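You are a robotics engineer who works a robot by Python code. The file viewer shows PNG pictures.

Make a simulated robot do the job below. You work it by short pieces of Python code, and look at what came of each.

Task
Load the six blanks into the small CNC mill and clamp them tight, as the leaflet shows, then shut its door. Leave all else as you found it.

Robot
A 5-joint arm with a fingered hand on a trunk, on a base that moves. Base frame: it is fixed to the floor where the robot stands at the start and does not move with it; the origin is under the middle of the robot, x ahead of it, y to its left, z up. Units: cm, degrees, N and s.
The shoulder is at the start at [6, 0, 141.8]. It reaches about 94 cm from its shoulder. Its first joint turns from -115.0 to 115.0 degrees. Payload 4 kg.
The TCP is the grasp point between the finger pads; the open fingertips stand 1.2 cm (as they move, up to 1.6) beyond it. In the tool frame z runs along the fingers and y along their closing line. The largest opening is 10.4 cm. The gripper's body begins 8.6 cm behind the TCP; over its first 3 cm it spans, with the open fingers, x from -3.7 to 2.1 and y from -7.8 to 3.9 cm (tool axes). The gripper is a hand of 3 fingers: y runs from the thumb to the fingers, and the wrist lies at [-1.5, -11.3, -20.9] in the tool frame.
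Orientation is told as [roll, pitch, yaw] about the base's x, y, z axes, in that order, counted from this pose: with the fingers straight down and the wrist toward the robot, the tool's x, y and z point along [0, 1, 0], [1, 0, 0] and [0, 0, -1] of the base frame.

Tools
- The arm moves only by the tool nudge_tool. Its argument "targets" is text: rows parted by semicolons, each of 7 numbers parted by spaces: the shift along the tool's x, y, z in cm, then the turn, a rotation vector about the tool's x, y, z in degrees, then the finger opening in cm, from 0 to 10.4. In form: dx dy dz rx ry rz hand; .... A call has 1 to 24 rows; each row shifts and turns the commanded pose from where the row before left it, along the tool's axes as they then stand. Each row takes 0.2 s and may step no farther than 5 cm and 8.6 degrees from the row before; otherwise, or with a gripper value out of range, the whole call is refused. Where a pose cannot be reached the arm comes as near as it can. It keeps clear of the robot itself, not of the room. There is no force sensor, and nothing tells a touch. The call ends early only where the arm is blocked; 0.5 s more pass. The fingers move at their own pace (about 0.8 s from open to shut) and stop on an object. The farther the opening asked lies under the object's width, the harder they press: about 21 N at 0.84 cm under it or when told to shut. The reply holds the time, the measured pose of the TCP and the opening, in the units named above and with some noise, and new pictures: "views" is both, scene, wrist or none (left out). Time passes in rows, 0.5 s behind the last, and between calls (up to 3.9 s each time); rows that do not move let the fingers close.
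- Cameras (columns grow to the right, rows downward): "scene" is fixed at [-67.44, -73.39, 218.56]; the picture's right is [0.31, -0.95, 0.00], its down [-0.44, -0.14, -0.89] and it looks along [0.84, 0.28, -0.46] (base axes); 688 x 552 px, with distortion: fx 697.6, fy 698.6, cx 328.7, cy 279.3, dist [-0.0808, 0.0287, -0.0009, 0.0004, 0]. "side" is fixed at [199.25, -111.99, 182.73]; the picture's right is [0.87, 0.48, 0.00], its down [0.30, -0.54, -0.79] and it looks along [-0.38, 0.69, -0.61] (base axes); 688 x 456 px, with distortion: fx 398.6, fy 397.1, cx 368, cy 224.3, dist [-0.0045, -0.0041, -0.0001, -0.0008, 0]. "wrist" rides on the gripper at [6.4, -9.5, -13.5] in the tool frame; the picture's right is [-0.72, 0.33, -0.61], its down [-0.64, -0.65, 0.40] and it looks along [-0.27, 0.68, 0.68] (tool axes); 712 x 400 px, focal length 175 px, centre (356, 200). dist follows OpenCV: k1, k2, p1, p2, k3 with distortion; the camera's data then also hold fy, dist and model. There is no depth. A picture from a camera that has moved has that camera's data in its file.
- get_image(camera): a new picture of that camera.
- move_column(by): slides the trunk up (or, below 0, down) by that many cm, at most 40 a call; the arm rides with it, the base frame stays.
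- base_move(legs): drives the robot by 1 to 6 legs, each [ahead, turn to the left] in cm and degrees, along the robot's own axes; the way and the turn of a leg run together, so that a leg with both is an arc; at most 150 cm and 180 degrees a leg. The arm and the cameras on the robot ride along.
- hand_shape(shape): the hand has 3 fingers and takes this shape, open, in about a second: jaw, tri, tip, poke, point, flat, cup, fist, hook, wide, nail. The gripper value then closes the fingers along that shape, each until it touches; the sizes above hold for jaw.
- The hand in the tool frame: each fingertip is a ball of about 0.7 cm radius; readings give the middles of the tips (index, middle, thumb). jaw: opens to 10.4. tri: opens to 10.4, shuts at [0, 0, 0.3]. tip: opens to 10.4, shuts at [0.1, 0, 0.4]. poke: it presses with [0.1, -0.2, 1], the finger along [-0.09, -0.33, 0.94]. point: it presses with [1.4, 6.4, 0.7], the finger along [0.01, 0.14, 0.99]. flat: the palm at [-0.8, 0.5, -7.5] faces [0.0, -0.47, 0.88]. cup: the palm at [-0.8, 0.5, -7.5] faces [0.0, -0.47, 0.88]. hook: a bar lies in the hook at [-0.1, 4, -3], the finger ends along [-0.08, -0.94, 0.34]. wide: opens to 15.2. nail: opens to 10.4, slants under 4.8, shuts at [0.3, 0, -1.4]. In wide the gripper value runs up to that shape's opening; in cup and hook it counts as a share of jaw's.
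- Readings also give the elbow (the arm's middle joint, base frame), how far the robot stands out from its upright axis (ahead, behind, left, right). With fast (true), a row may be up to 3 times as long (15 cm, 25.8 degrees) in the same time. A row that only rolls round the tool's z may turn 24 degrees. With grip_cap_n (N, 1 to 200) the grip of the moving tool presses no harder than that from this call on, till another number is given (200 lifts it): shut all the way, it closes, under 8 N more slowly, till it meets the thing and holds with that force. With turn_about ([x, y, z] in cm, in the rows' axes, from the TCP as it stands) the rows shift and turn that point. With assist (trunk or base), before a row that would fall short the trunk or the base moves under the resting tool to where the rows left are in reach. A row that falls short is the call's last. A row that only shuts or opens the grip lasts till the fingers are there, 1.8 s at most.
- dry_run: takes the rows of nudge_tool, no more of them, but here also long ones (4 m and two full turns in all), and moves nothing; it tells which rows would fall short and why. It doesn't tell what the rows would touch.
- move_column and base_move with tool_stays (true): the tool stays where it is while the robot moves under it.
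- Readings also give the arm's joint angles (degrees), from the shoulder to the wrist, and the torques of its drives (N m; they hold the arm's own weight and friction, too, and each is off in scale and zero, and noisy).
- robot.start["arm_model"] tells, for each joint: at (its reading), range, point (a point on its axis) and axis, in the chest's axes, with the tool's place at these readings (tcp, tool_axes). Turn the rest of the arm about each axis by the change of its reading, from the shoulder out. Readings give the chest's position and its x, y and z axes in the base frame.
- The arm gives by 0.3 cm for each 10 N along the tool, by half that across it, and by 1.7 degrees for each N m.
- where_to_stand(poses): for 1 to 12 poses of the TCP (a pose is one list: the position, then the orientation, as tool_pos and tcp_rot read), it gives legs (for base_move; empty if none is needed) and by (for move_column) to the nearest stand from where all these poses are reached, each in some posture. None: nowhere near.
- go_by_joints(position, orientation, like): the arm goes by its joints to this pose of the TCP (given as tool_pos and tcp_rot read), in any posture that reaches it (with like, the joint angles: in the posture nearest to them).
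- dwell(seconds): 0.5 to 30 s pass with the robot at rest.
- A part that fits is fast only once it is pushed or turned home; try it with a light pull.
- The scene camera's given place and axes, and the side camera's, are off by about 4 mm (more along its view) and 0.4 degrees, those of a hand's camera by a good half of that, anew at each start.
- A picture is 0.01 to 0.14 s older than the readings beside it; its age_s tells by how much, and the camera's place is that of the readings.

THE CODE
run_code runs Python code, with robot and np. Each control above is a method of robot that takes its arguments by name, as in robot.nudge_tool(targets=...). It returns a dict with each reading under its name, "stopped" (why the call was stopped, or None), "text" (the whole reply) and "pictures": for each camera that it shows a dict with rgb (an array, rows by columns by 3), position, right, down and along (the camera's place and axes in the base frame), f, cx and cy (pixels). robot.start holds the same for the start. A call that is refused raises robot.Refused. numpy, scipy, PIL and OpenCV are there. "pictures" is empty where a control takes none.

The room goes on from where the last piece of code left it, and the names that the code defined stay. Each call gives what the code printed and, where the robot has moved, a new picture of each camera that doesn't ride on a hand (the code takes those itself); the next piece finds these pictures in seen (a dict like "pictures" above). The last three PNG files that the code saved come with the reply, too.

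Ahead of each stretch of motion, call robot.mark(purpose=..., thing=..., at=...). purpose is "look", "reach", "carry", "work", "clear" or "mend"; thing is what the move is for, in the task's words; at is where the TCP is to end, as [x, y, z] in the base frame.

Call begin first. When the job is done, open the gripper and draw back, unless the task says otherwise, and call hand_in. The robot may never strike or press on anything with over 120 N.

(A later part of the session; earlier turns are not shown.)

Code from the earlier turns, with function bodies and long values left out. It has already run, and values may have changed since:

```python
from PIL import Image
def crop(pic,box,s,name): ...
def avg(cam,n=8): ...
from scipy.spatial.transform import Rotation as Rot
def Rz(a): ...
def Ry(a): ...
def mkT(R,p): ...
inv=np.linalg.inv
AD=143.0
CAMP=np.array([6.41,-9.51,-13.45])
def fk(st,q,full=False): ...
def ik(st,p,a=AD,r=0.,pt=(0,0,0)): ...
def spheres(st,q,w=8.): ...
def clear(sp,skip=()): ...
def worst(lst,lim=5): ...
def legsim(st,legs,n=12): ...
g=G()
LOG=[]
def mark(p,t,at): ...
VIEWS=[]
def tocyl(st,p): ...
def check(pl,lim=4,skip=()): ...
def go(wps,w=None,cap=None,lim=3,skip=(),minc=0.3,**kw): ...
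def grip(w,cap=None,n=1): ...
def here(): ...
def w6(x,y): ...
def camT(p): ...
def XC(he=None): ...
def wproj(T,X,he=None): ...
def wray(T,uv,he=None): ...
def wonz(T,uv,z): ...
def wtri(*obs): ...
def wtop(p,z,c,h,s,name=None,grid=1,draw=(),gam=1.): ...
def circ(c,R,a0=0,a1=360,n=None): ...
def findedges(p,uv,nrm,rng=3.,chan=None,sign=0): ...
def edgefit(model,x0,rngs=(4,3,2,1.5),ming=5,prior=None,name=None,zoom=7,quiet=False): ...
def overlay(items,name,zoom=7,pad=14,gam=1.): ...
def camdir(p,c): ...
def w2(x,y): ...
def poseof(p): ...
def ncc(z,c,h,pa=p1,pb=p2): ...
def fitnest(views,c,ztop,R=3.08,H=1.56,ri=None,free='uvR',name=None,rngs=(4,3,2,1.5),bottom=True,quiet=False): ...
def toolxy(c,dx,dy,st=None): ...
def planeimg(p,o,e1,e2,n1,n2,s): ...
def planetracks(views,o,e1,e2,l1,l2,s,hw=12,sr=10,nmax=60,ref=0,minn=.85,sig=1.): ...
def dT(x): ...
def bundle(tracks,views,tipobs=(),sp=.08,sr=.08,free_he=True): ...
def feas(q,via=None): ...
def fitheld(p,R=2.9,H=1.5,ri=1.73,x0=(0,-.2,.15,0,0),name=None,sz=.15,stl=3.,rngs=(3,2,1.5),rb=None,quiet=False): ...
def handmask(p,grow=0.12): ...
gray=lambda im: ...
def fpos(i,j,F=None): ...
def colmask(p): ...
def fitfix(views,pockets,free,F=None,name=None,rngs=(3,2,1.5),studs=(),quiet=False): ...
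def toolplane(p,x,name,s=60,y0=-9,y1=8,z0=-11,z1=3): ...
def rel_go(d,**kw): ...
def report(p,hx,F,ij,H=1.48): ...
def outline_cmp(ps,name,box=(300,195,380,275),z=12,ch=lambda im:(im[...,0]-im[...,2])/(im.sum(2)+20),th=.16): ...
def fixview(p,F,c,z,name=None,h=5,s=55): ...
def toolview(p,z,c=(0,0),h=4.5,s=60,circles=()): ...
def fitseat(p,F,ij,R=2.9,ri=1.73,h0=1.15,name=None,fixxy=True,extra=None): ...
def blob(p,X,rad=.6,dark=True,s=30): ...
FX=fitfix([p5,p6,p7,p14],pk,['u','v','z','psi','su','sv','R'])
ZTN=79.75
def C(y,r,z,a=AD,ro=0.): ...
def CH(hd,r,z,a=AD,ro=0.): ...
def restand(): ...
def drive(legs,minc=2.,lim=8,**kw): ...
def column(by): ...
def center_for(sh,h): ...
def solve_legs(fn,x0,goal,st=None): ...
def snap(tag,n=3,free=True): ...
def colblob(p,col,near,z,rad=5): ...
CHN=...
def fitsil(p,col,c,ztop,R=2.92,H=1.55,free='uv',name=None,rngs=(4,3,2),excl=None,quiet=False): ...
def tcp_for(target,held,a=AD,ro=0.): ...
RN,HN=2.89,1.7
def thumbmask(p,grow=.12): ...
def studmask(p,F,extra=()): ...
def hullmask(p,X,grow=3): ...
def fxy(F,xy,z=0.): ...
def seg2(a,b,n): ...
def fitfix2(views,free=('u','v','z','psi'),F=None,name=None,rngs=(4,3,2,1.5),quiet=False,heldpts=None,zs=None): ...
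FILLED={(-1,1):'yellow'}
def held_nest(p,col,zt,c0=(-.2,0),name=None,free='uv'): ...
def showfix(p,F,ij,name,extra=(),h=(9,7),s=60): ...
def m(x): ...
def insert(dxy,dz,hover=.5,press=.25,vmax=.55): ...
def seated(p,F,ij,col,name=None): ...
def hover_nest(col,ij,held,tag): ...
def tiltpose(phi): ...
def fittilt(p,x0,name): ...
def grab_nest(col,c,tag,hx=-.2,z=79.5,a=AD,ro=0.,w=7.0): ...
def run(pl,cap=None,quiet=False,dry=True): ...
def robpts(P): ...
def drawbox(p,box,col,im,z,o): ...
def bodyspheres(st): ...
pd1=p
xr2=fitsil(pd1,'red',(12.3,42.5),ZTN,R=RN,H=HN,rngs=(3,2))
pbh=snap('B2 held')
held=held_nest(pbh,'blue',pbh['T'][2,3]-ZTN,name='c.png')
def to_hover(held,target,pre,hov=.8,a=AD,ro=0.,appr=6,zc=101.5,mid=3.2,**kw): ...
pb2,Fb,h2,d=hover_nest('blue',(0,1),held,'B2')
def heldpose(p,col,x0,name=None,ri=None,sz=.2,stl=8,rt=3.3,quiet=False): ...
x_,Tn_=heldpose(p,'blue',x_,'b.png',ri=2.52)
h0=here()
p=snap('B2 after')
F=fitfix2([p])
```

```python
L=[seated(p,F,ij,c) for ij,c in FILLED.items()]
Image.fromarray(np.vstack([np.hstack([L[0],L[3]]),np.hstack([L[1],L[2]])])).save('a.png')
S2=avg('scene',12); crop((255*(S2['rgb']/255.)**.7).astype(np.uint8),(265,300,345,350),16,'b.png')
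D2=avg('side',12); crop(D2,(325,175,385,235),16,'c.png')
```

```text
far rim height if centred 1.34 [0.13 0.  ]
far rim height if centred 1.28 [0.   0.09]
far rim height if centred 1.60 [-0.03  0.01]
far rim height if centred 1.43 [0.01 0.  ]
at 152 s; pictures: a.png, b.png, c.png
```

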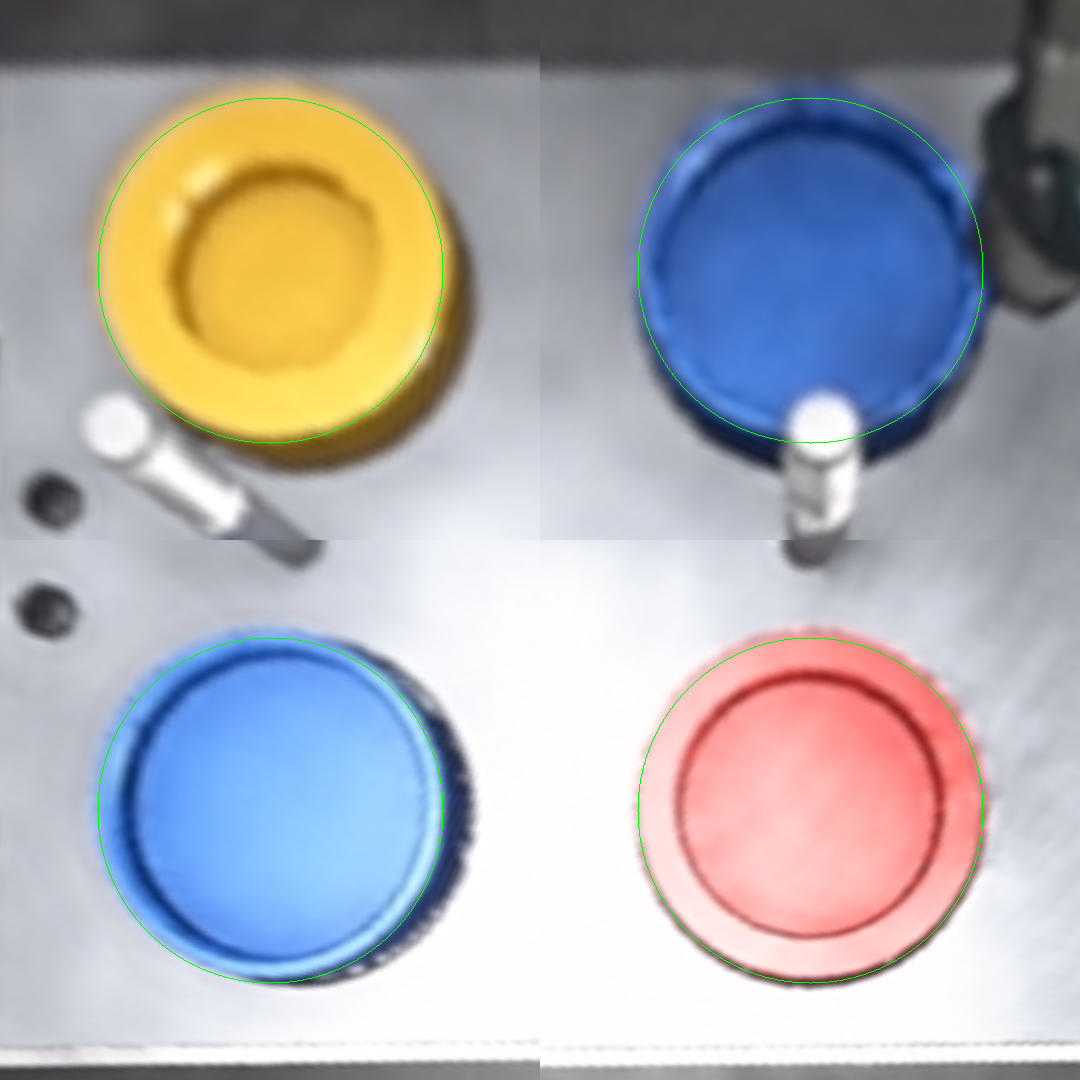

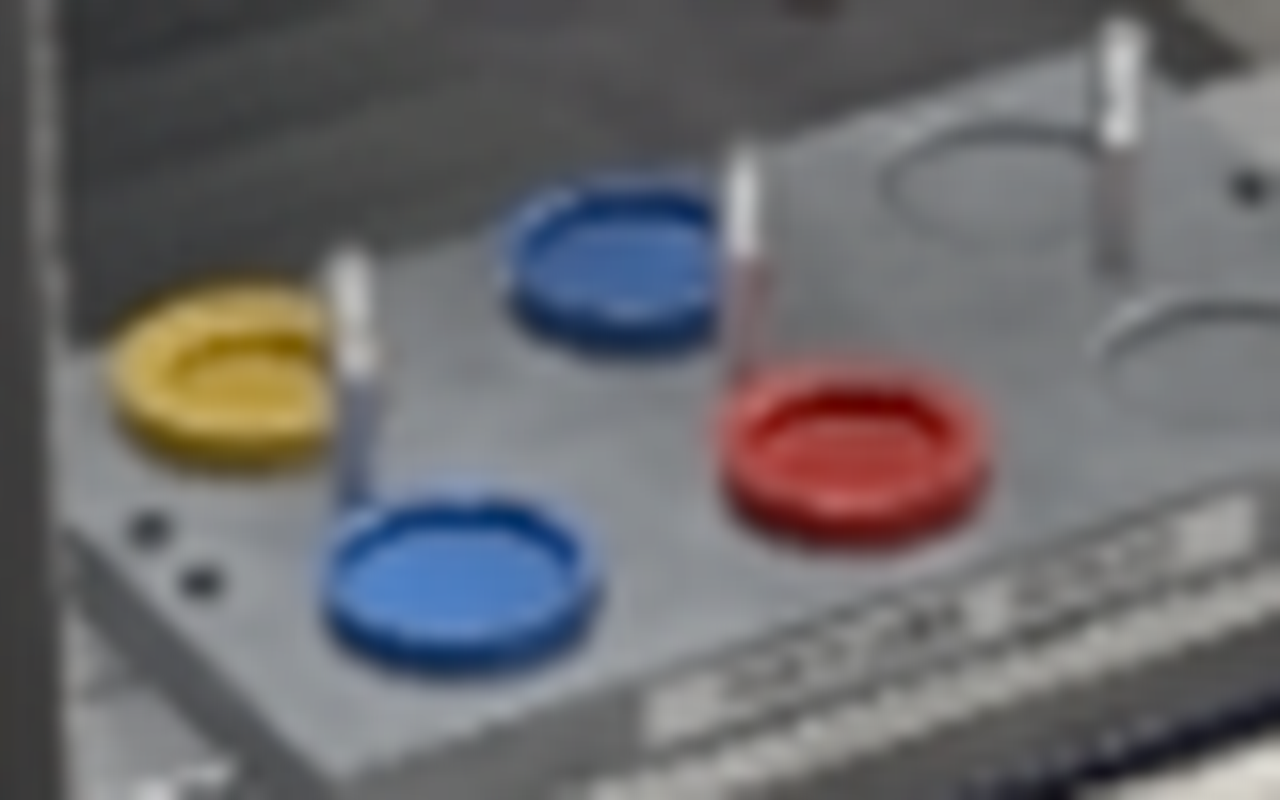

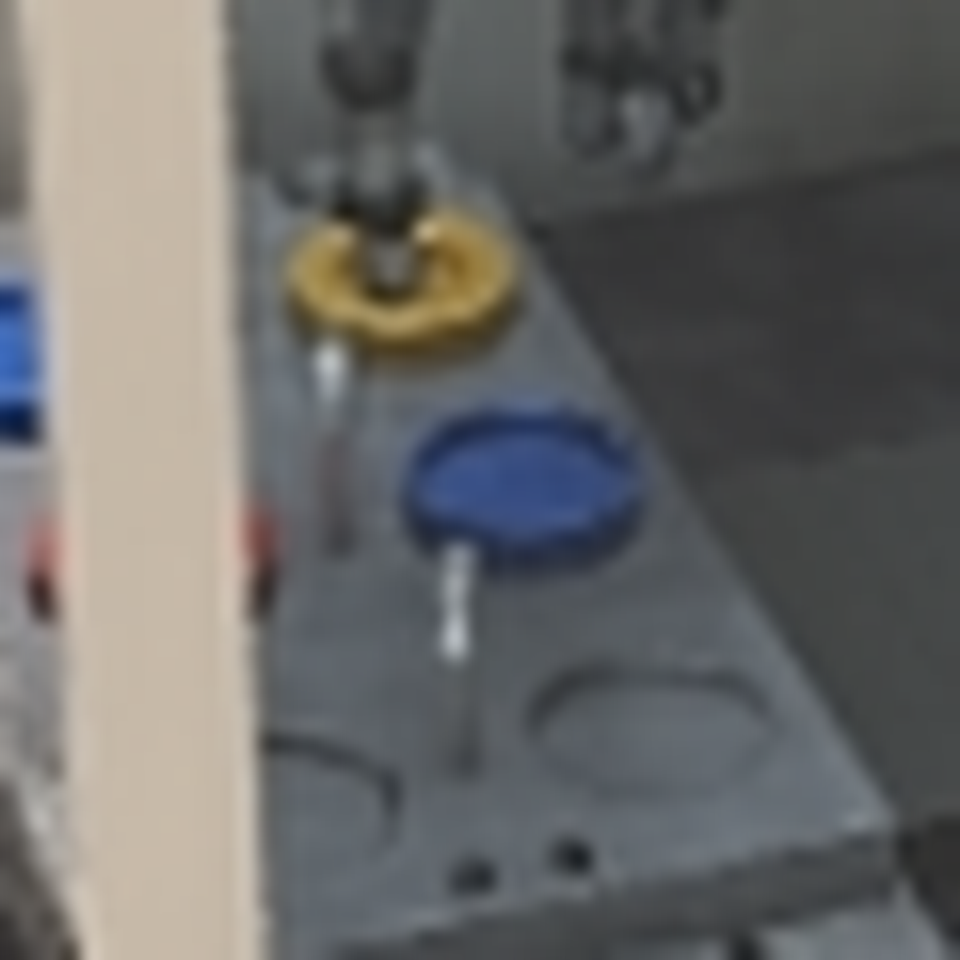

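```python
mark('reach','red nest',[12.3,42.7,79.5])
h=tocyl(g.sc,here())
go([CH(122,52,102.5),CH(113,39,102),CH(86,40,98)],w=7.6,skip=('plate',),lim=5)
goal=center_for((21,-28),70); legs=solve_legs(lambda x:[[x[0],x[1]],[6,x[2]]],[14,10,2],goal); 
legs=[[19.6,13.0]]; print(legsim(g.sc,legs)[-1],goal)
drive(legs)
go([(14.5,28,93),(12.5,41.5,86.5),(12.3,42.6,84)],lim=5)
p=snap('R2 above'); xr=fitsil(p,'red',xr2,ZTN,R=RN,H=HN,name='a.png'); crop(p,(0,0,712,400),2,'b.png')
```

```text
near {'post': (3.4, 'fing', 10), 'rwall': (4.0, 'fing', 10)}
rows 17 t 155.3 tcp [16.64 -6.29 97.91] err [-0.17  0.12 -0.18] zs 130.97 w 7.41 tau [-0.09 -9.85 -1.39 -0.62 -0.03]
[ 19.24 -33.65  70.9  130.91] [ 18.95 -33.64  70.  ]
legs [[19.6, 13.0]] near {'rwall': (6.7, 'cam', 11), 'post': (6.9, 'cam', 11)}
stand [ 19.16 -33.53  70.72 130.84] shoulder [ 21.14 -27.86 130.84] d [ 0.01  0.11 -0.03] dq [ 0.18  0.06 -0.37  0.42  0.1 ]
near {'leaf': (4.0, 'roll', 8), 'rwall': (3.8, 'cam', 11)}
rows 12 t 160.0 tcp [12.29 42.59 84.07] err [-0.01 -0.01  0.02] zs 131.04 w 7.41 tau [ -0.29 -16.27  -5.97  -0.76   0.  ]
snap 42 R2 above tcp [12.2  42.68 84.08] off [-0.1   0.08  0.03] (z pic 84.16 read 84.07 cmd 84.05) tilt [-0.22 -0.27] yhead 95.8
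fit [12.39 42.68] sd [0.02 0.02] n [26, 20] med 0.34
at 160 s; pictures: scene, side, a.png, b.png
```

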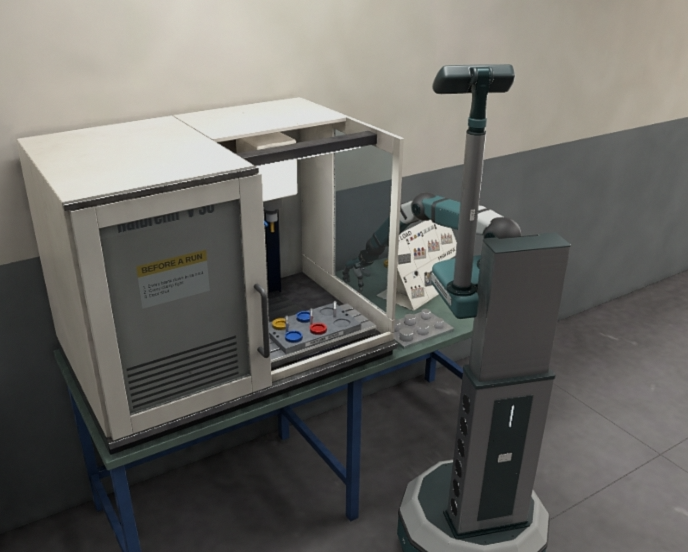

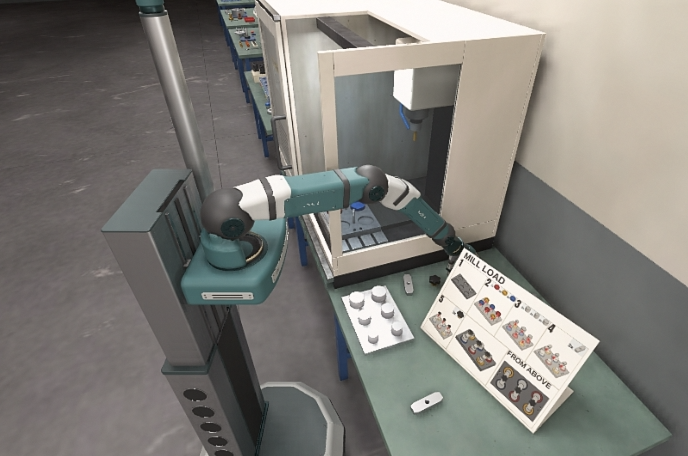

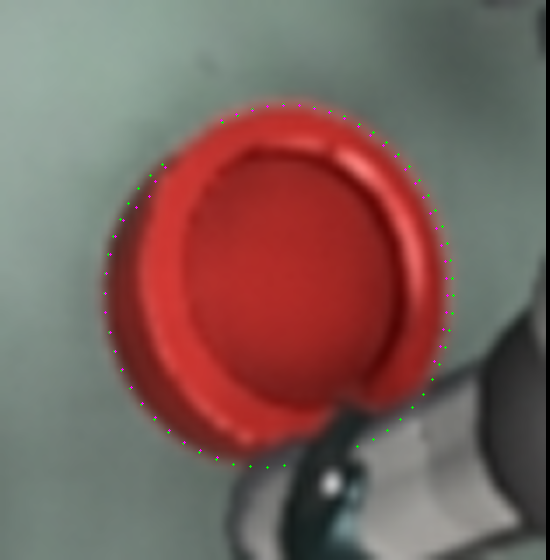

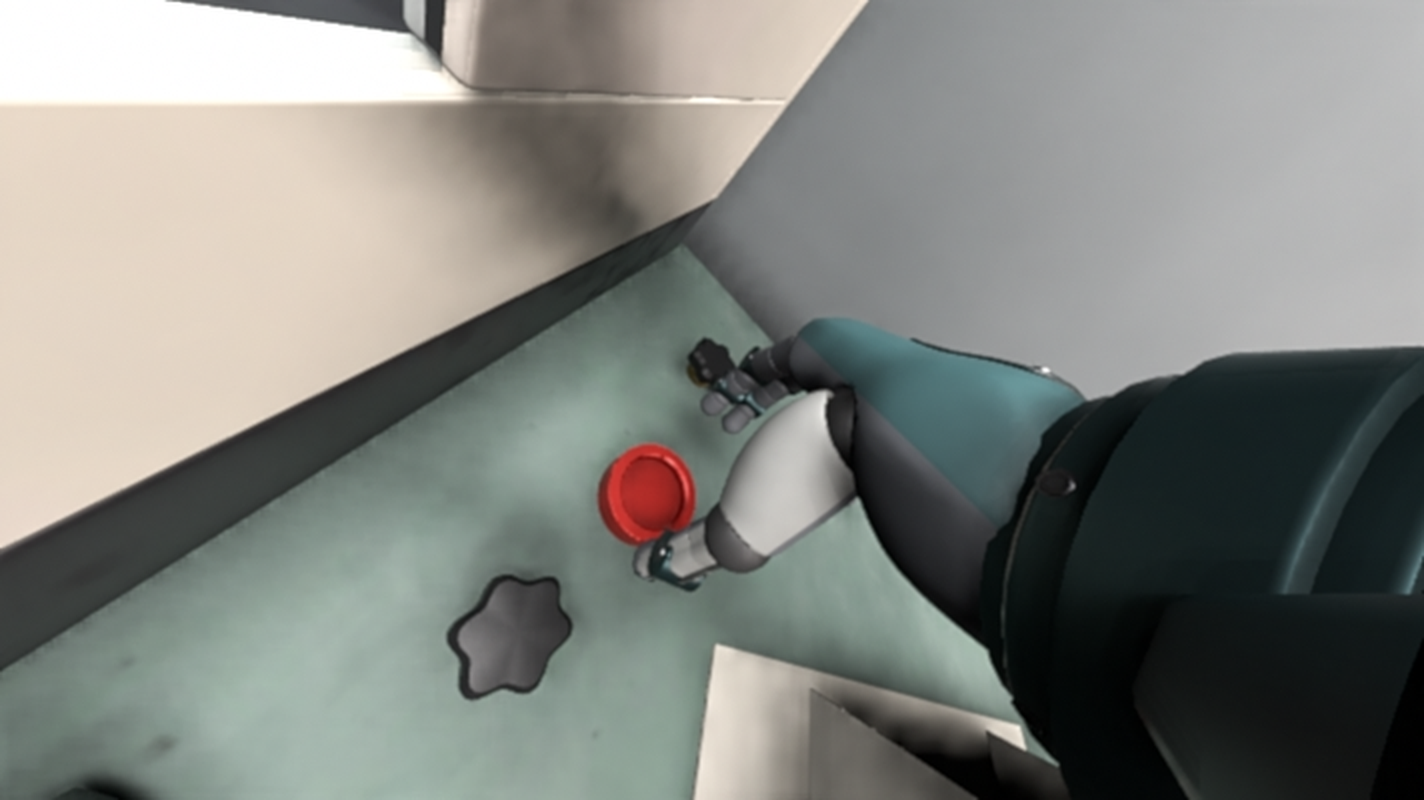

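```python
def grab_nest(col,c,tag,hx=-.05,z=79.5,a=AD,ro=0.,w=7.0,cap=16,**kw):
    t=tcp_for([c[0],c[1],z],(hx,-.1,0),a,ro)
    go([(*(t+[0,0,2.2]),a,ro),(*t,a,ro)],w=w,skip=('bench',),vmax=2.2,wspan=(.6,1),**kw)
    grip(3.5,cap=cap); p=snap(tag+' held'); zt=p['T'][2,3]-ZTN
    h=held_nest(p,col,zt,name='c.png'); print('held',h,'by tips y',(g.tips[:2,1].mean()+.08+g.tips[2,1])/2)
    assert 4.6<g.w<5.5; g.hold=g.w
    return p,h
prh,held=grab_nest('red',xr,'R2')
mark('carry','red nest',fpos(1,1)+[0,0,1.2]); h0=here()
go([h0+[0,-.2,3],(13.5,35,90),(15.5,22,97),CH(95,39,101)],skip=('bench',),lim=4)
print(g.tips.tolist())
goalL=center_for((-48,-42),8); legs=solve_legs(lambda x:[[-18,x[0]],[x[1],x[2]]],[-60,-60,0],goalL)
drive(legs); print(g.w,g.tips.tolist())
g.off=np.array([-.05,0,-.1])
to_hover(held,fpos(1,1)+[0,0,HN],[CH(55,42,102),CH(61,51,102.5)],zc=102.5)
pr2,Fr,h2,d=hover_nest('red',(1,1),held,'R2')
```

```text
rows 4 t 161.1 tcp [12.46 42.74 79.49] err [0.02 0.04 0.02] zs 131.04 w 6.86 tau [ -0.66 -16.03  -5.97  -0.77   0.03]
grip w 5.03 tips [[0.74, 3.32, 0.36], [-1.12, 3.21, 0.33], [-0.02, -3.43, 0.3]] tcp [12.45 42.73 79.48] err [0.01 0.03 0.01] tau [ -0.6  -15.61  -6.26  -0.48   0.01] None
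snap 43 R2 held tcp [12.27 42.66 79.43] off [-0.17 -0.04 -0.04] (z pic 79.42 read 79.48 cmd 79.47) tilt [-0.21 -0.29] yhead 95.6
held [ 0.02 -0.03 -0.32] by tips y -0.042500000000000204
near {'rwall': (3.9, 'cam', 0), 'leaf': (3.9, 'wrist', 0)}
rows 13 t 165.3 tcp [ 17.84  10.85 100.94] err [-0.07 -0.18 -0.1 ] zs 131.04 w 4.93 tau [-0.13 -9.35 -2.01 -0.8   0.06]
[[0.64, 3.25, 0.41], [-1.2, 3.16, 0.39], [-0.02, -3.43, 0.3]]
legs [[-18.0, -77.7], [-59.1, 15.0]] near {}
stand [-53.37 -44.61   9.46 130.9 ] shoulder [-47.45 -43.62 130.9 ] d [ 0.03  0.09 -0.07] dq [ 0.03  0.29 -0.38  0.18  0.2 ]
4.91 [[0.49, 3.33, 0.34], [-0.96, 3.22, 0.35], [0.02, -3.29, 0.28]]
16 {}
rows 16 t 175.7 tcp [-15.24  16.64  94.4 ] err [ 0.1  -0.05 -0.28] zs 130.81 w 4.91 tau [ -0.31 -15.97  -6.08  -0.91   0.01]
snap 44 R2 hover tcp [-15.31  16.72  94.53] off [ 0.03  0.03 -0.15] (z pic 94.54 read 94.40 cmd 94.68) tilt [-0.23  0.07] yhead 60.4
[[0.49, 3.33, 0.34], [-1.1, 3.23, 0.39], [-0.15, -3.32, 0.31]]
fix {'u': -25.09, 'v': 11.9, 'z': 92.43, 'psi': 0.62}
fix {'u': -25.05, 'v': 11.93, 'z': 92.38}
held [-0.01  0.01 -0.32]
top - pocket [ 0.19 -0.01  2.42] [0.13 0.   2.47]
at 176 s; pictures: scene, side, c.png, a.png, b.png
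```

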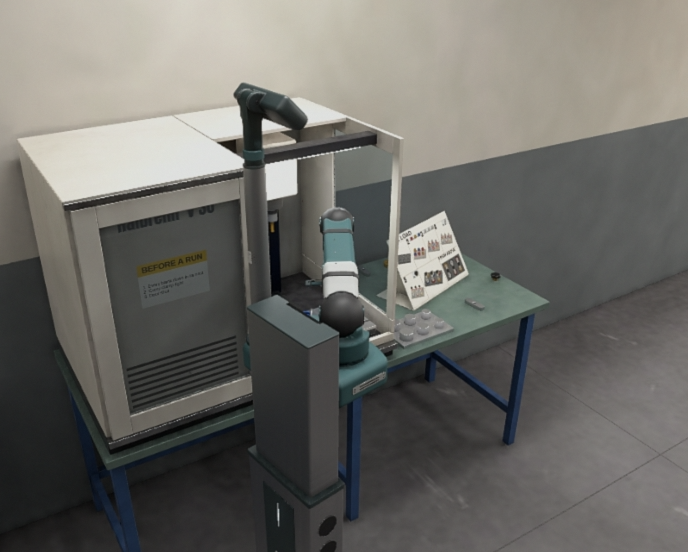

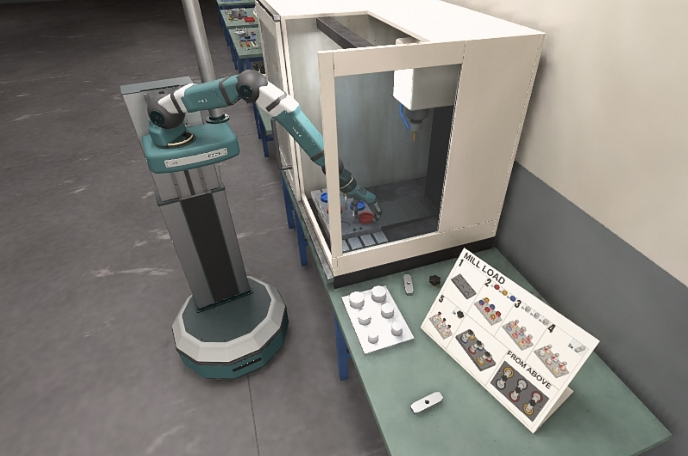

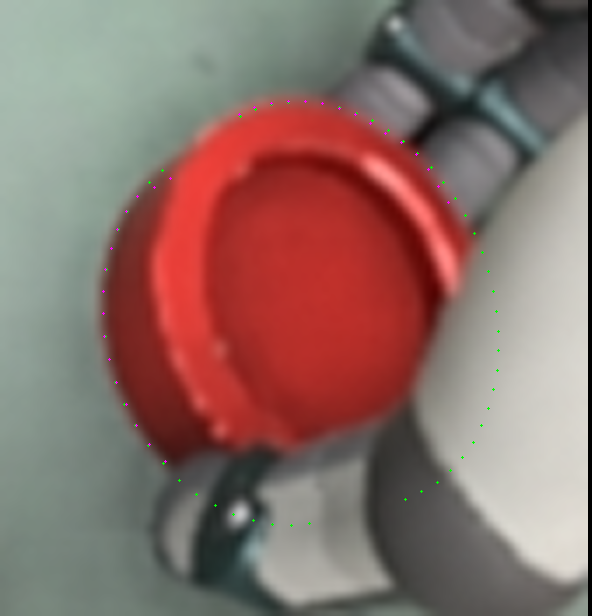

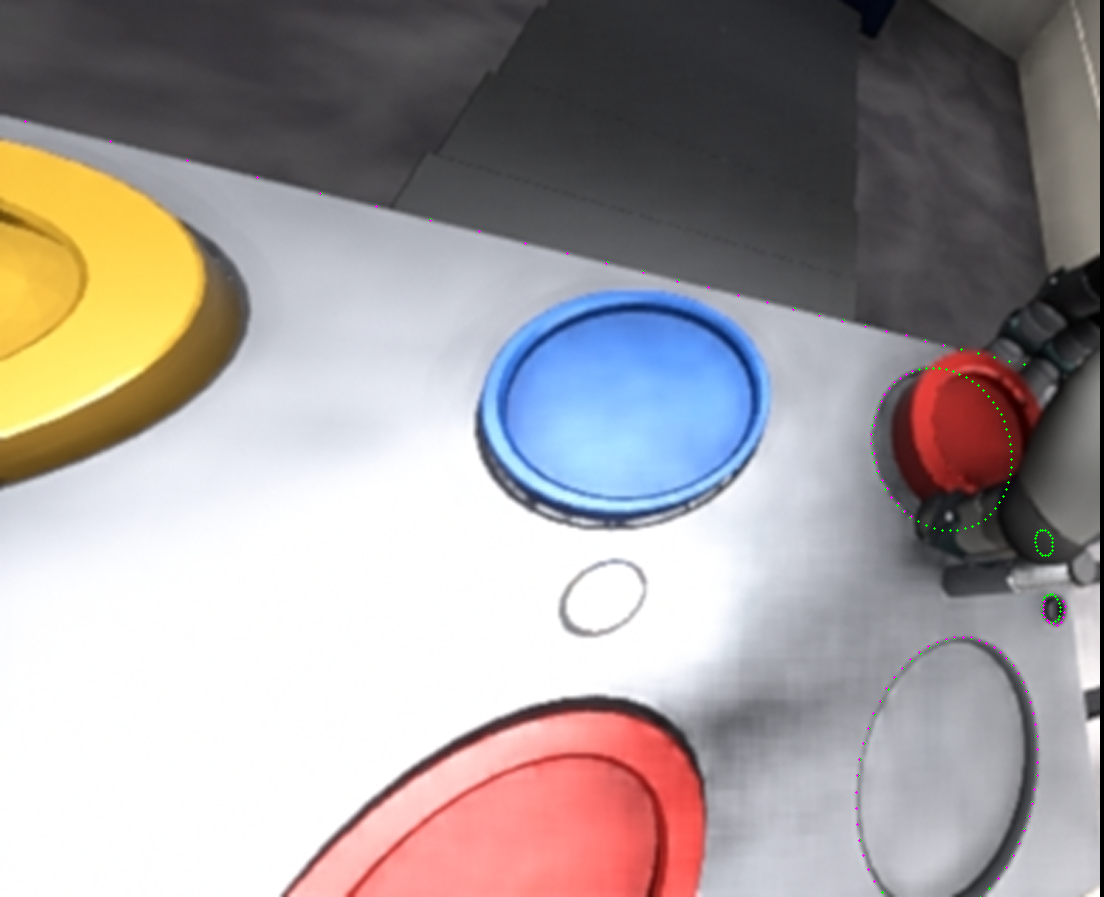

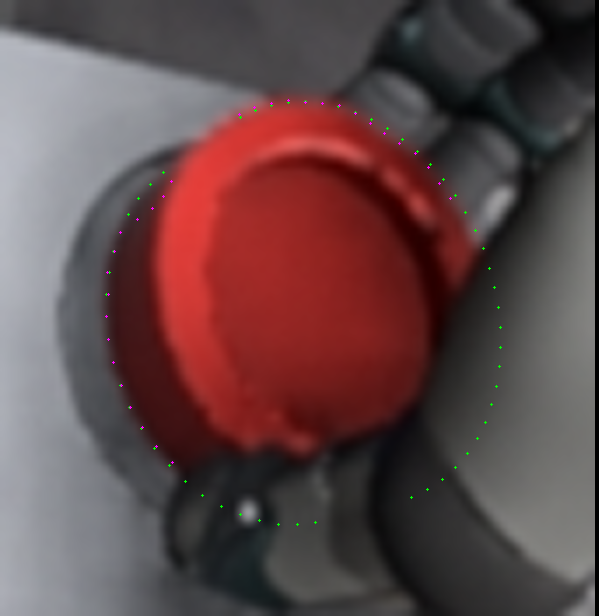

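```python
def seat_nest(col,ij,p,F,d,tag):
    c=fpos(*ij,F); cam=(p['T']@XC())[:2,3]-c[:2]; cam/=np.linalg.norm(cam)
    insert(-d[:2]+.05*cam,p['T'][2,3]-F['z']-1.33,press=.03)
    p=snap(tag+' in',free=False); print(g.tips.tolist()); F=fitfix2([p],('u','v','z','psi')); print('tcp - pocket',p['T'][:3,3]-fpos(*ij,F)); i1=seated(p,F,ij,col)
    g.hold=None; grip(6.5); p=snap(tag+' released',free=False); F=fitfix2([p],('u','v','z','psi')); i2=seated(p,F,ij,col); Image.fromarray(np.hstack([i1,i2])).save('a.png')
    FILLED[ij]=col
seat_nest('red',(1,1),pr2,Fr,d,'R2')
```

```text
rows 2 t 176.4 tcp [-15.48  16.71  93.84] err [ 0.06  0.04 -0.04] zs 130.81 w 4.9 tau [ -0.89 -15.37  -5.58  -0.9    0.05]
snap 45 R2 in tcp [-15.48  16.66  93.81] off [ 0.07 -0.01 -0.07] (z pic 93.79 read 93.84 cmd 93.88) tilt [-0.14 -0.1 ] yhead 60.7
[[0.6, 3.16, 0.4], [-1.1, 3.11, 0.39], [-0.04, -3.29, 0.32]]
fix {'u': -25.09, 'v': 11.83, 'z': 92.4, 'psi': 0.52}
tcp - pocket [-0.01  0.02  1.41]
far rim height if centred 1.56 [-0.   0.1]
grip w 6.53 tips [[0.62, 4.03, 0.38], [-1.18, 3.88, 0.38], [0.0, -4.1, 0.27]] tcp [-15.48  16.72  93.82] err [ 0.06  0.05 -0.06] tau [ -0.4  -14.8   -5.81  -0.57  -0.01] None
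snap 46 R2 released tcp [-15.48  16.67  93.78] off [ 0.06 -0.   -0.09] (z pic 93.77 read 93.82 cmd 93.88) tilt [-0.14 -0.11] yhead 60.7
fix {'u': -25.07, 'v': 11.83, 'z': 92.38, 'psi': 0.51}
far rim height if centred 1.25 [-0.    0.07]
at 178 s; pictures: scene, side, a.png
```

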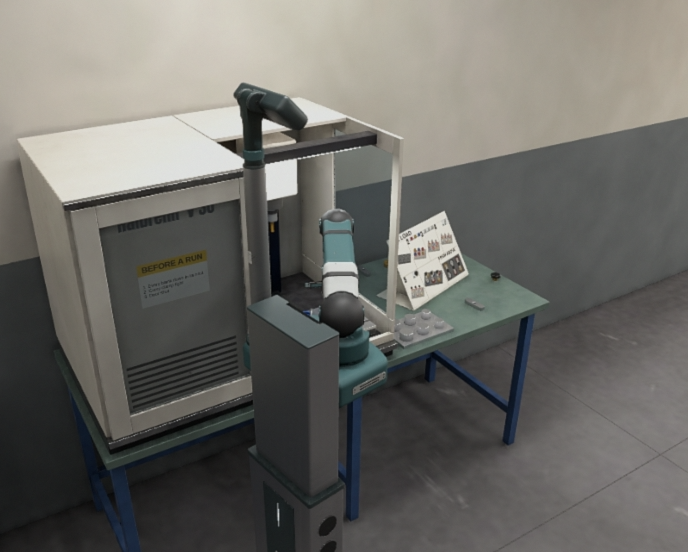

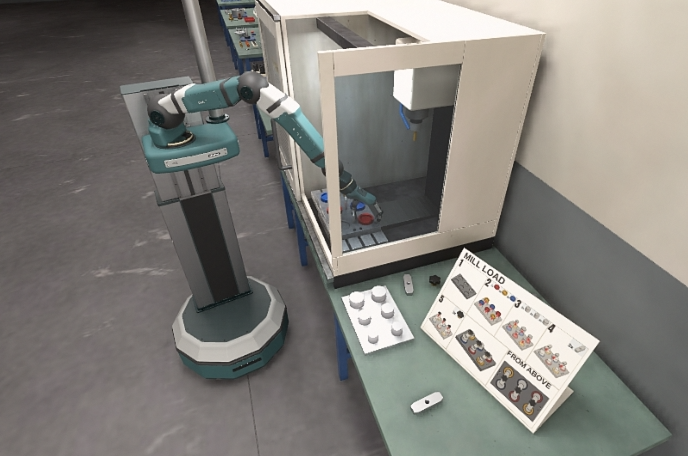

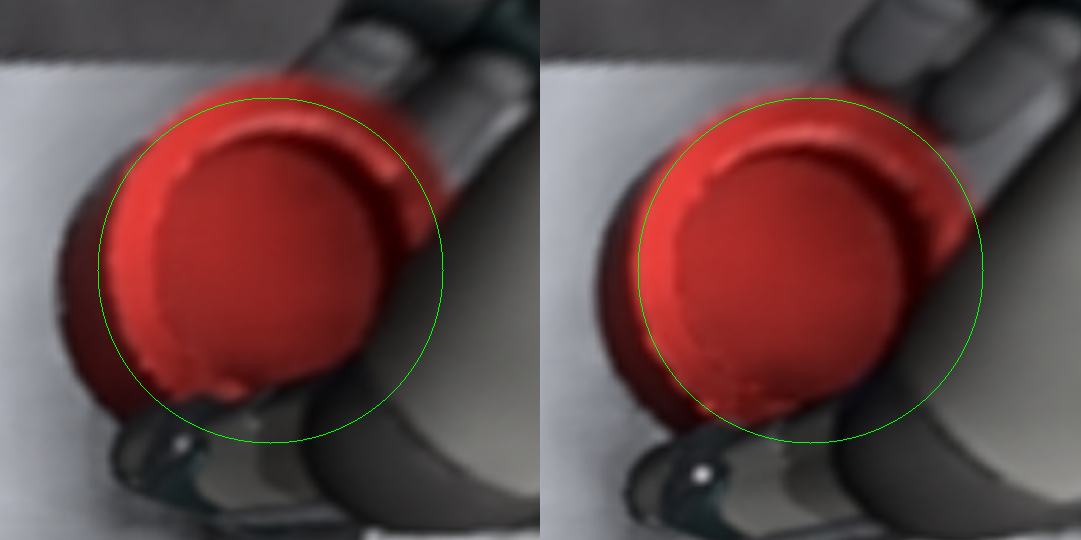

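```python
v=VIEWS[37]; cy=colblob(v,'yellow',(42,59),ZTN); print(cy); wtop(v,ZTN,(42,58),8,40,'a.png'); wtop(pd1,ZTN,(42,58),8,40,'b.png')
xy2=np.array([42.6,58.8])
for cen in [(27.5,-6.5,90),(28,-2,90),(30,-1.5,90),(28,-3,85),(34,-2,90)]:
    for zs in (131,):
        st=np.array([*cen,zs]); 
        for a in (143,146):
            q=ik(st,[*xy2,79.5],a); print(cen,zs,a,q,worst([clear(spheres(st,q,7)+bodyspheres(st))],4.5))
```

```text
[41.39 60.23]
(27.5, -6.5, 90) 131 143 [ 15.69  81.37  78.49 -16.85   0.  ] {'bench': (2.5, 'fing', 0), 'rwall': (2.9, 'chest', 0), 'post': (3.1, 'chest', 0), 'wall': (4.2, 'fing', 0), 'leg1': (3.5, 'base', 0), 'leaf': (0.8, 'fore', 0)}
(27.5, -6.5, 90) 131 146 [ 15.69  81.38  76.47 -11.85   0.  ] {'bench': (2.2, 'fing', 0), 'rwall': (2.9, 'chest', 0), 'post': (3.1, 'chest', 0), 'wall': (4.1, 'fing', 0), 'leg1': (3.5, 'base', 0), 'leaf': (1.6, 'fore', 0)}
(28, -2, 90) 131 143 [ 16.43  78.34  89.09 -24.44   0.  ] {'bench': (2.3, 'col', 0), 'rwall': (3.4, 'chest', 0), 'post': (3.6, 'chest', 0), 'wall': (4.2, 'fing', 0), 'leg1': (3.7, 'base', 0), 'leaf': (1.5, 'fore', 0)}
(28, -2, 90) 131 146 [ 16.43  78.07  87.45 -19.52   0.  ] {'bench': (2.2, 'fing', 0), 'rwall': (3.4, 'chest', 0), 'post': (3.6, 'chest', 0), 'wall': (4.1, 'fing', 0), 'leg1': (3.7, 'base', 0), 'leaf': (2.3, 'fore', 0)}
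(30, -1.5, 90) 131 143 [ 14.61  77.84  91.19 -26.02   0.  ] {'bench': (1.8, 'col', 0), 'wall': (4.2, 'fing', 0), 'leaf': (1.4, 'fore', 0)}
(30, -1.5, 90) 131 146 [ 14.61  77.5   89.61 -21.12   0.  ] {'bench': (1.8, 'col', 0), 'wall': (4.1, 'fing', 0), 'leaf': (2.3, 'fore', 0)}
(28, -3, 85) 131 143 [ 10.65  78.84  87.18 -23.02   0.  ] {'bench': (2.2, 'col', 0), 'rwall': (3.6, 'chest', 0), 'post': (3.7, 'chest', 0), 'wall': (4.2, 'fing', 0), 'leg1': (3.5, 'base', 0), 'leaf': (1.3, 'fore', 0)}
(28, -3, 85) 131 146 [ 10.65  78.61  85.48 -18.09   0.  ] {'bench': (2.2, 'fing', 0), 'rwall': (3.6, 'chest', 0), 'post': (3.7, 'chest', 0), 'wall': (4.1, 'fing', 0), 'leg1': (3.5, 'base', 0), 'leaf': (2.1, 'fore', 0)}
(34, -2, 90) 131 143 [ 10.47  77.7   91.77 -26.47   0.  ] {'bench': (2.3, 'col', 0), 'wall': (4.2, 'fing', 0), 'leaf': (1.1, 'fore', 0)}
(34, -2, 90) 131 146 [ 10.47  77.35  90.21 -21.56   0.  ] {'bench': (2.2, 'fing', 0), 'wall': (4.1, 'fing', 0), 'leaf': (2.0, 'fore', 0)}
at 178 s; pictures: a.png, b.png
```

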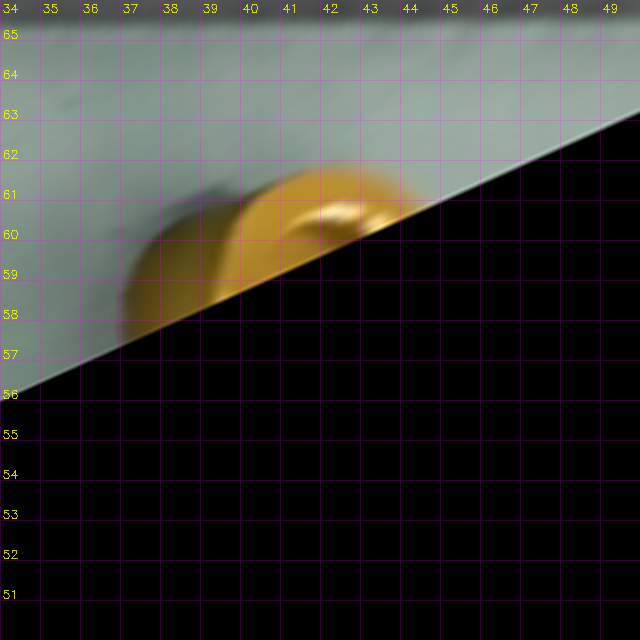

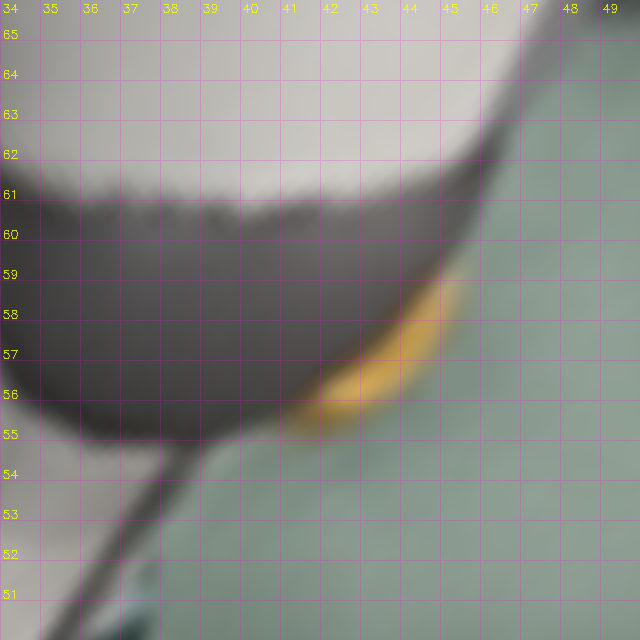

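```python
def spheres(st,q,w=8.):
    T,S,E,Wp,Rw=fk(st,q,True);out=[]; Rp=Rz(st[2]-q[0])
    def seg(n,a,b,r0,r1,k):
        for t in np.linspace(0,1,k): out.append((n,a+(b-a)*t,r0+(r1-r0)*t))
    seg('upper',S,E,5,4.8,9);out.append(('elbow',E,5.5))
    Rf=Rp@Ry(q[1]+q[2]); seg('fore',E,Wp-Rf[:,2]*24,5,4.6,4)
    for sx in (-1.9,1.9):
        for sy in (-1.9,1.9): seg('fore',Wp+Rf@[sx*1.15,sy*1.15,-26],Wp+Rf@[sx,sy,-3],1.6,1.5,16)
    out.append(('wrist',Wp,4.1)); seg('roll',Wp,Wp+Rw[:,2]*11,3.6,3.6,4)
    t=lambda x:T[:3,:3]@np.array(x,float)+T[:3,3]
    seg('palm',t([-.8,-4.8,-11]),t([-.7,1.2,-9]),3.,2.8,4)
    out.append(('cam',t(CAMP+[.4,-.5,-.5]),2.))
    for x in (.6,-1.1):
        seg('fing',t([x,2.5,-8.5]),t([x,w/2+1.5,-3.5]),1.2,1.1,4); seg('fing',t([x,w/2+1.5,-3.5]),t([x,w/2+.7,-.5]),1.1,.8,3)
    seg('thumb',t([0,-2.5,-8.5]),t([0,-w/4-3,-4.5]),1.7,1.1,4); seg('thumb',t([0,-w/4-3,-4.5]),t([0,-w/2-.8,-.5]),1.1,.85,3)
    return out
mark('reach','yellow nest',[42.4,58.9,79.5]); h=tocyl(g.sc,here())
go([C(h[0],h[1]+.1,97.5),C(h[0],h[1]-.3,101),C(h[0]-1,55,104),C(h[0]-12,42,108),C(-10,42,111)],w=7.4,wspan=(.3,.8),skip=('plate',),lim=4)
goal=np.array([28,-2.3,90]); legs=solve_legs(lambda x:[[x[0],x[1]],[34,x[2]],[14,0]],[55,-10,90],goal)
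drive(legs,minc=1.8)
go([(40.5,54,106),(42.2,58.6,95,144,0),(42.3,58.8,84,144,0)],w=7.4,lim=4,minc=.8)
p=snap('Y2 above'); xy2=fitsil(p,'yellow',(42.4,58.9),ZTN,R=RN,H=HN,name='a.png'); crop(p,(0,0,712,400),2,'b.png')
```

```text
rows 22 t 182.4 tcp [ -5.56 -43.96 110.91] err [-0.04  0.05 -0.18] zs 130.81 w 7.42 tau [-0.11 -7.13 -4.67 -0.7  -0.03]
legs [[60.4, -7.3], [34.0, 87.8], [14.0, 0.0]] near {'leg1': (3.8, 'base', 35), 'rwall': (3.4, 'chest', 27), 'post': (3.6, 'chest', 26), 'leaf': (6.2, 'thumb', 34), 'bench': (2.6, 'col', 35)}
stand [ 28.04  -2.51  90.53 130.82] shoulder [ 27.99   3.49 130.82] d [-0.11  0.05 -0.05] dq [-0.05  0.31  0.   -0.22  0.  ]
near {'wall': (3.1, 'fing', 11), 'leaf': (2.8, 'wrist', 11)}
rows 12 t 193.8 tcp [42.37 58.75 83.89] err [ 0.07 -0.05 -0.16] zs 130.82 w 7.42 tau [ -0.35 -13.97  -2.95  -0.77   0.  ]
snap 47 Y2 above tcp [42.25 58.8  83.91] off [-0.05 -0.   -0.14] (z pic 83.86 read 83.89 cmd 84.05) tilt [-0.27 -1.22] yhead 74.3
fit [42.48 58.9 ] sd [0.02 0.03] n [26, 20] med 0.52
at 194 s; pictures: scene, side, a.png, b.png
```

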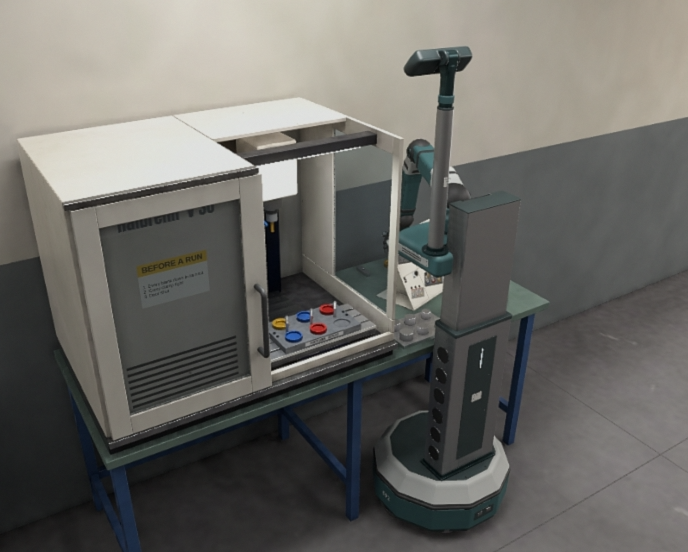

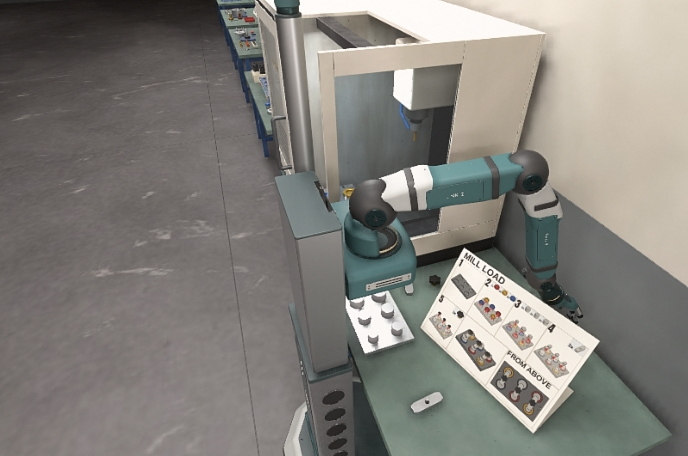

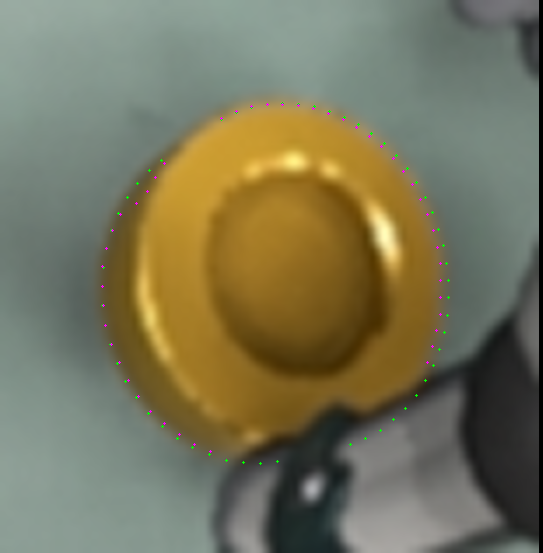

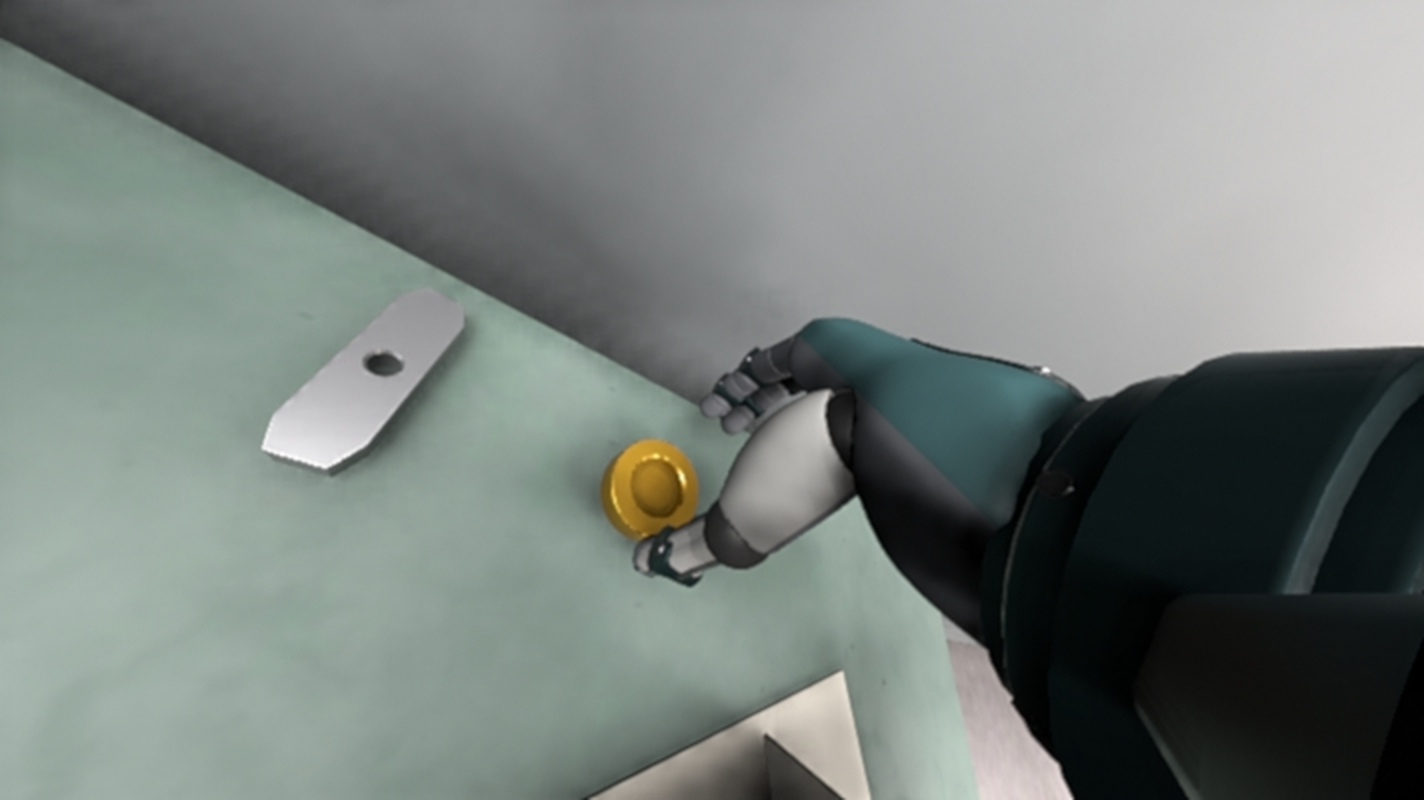

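```python
py2=p
print('S3 hole',wtri((VIEWS[37],w2(794.5,665)),(py2,w2(383,363.5))))
print('S1 hole',wtri((VIEWS[16],w2(497,523.5)),(VIEWS[31],w2(377.5,564.5)),(VIEWS[30],w2(366,649)),(VIEWS[24],w2(575,446))))
wtop(py2,79.2,(28,59.5),7,50,'b.png')
pyh,held=grab_nest('yellow',xy2,'Y2',a=144,z=79.5,lim=4,minc=.8)
```

```text
S3 hole (array([28.47, 59.7 , 79.63]), [0.11, 0.11])
S1 hole (array([50.7 , 11.19, 79.24]), [0.15, 0.07, 0.13, 0.1])
near {'wall': (2.9, 'fing', 1), 'leaf': (2.0, 'fore', 3)}
rows 4 t 195.1 tcp [42.66 59.09 79.6 ] err [ 0.15  0.08 -0.03] zs 130.82 w 6.99 tau [ -0.38 -14.14  -2.91  -0.77   0.  ]
grip w 4.96 tips [[0.62, 3.18, 0.39], [-1.23, 3.12, 0.41], [0.0, -3.44, 0.29]] tcp [42.67 59.1  79.58] err [ 0.16  0.09 -0.05] tau [ -0.47 -14.43  -2.9   -0.75  -0.02] None
snap 48 Y2 held tcp [42.47 59.1  79.56] off [-0.04  0.08 -0.07] (z pic 79.55 read 79.58 cmd 79.63) tilt [-0.37 -1.07] yhead 73.9
held [-0.01 -0.06 -0.18] by tips y -0.10499999999999976
at 196 s; pictures: scene, side, b.png, c.png
```

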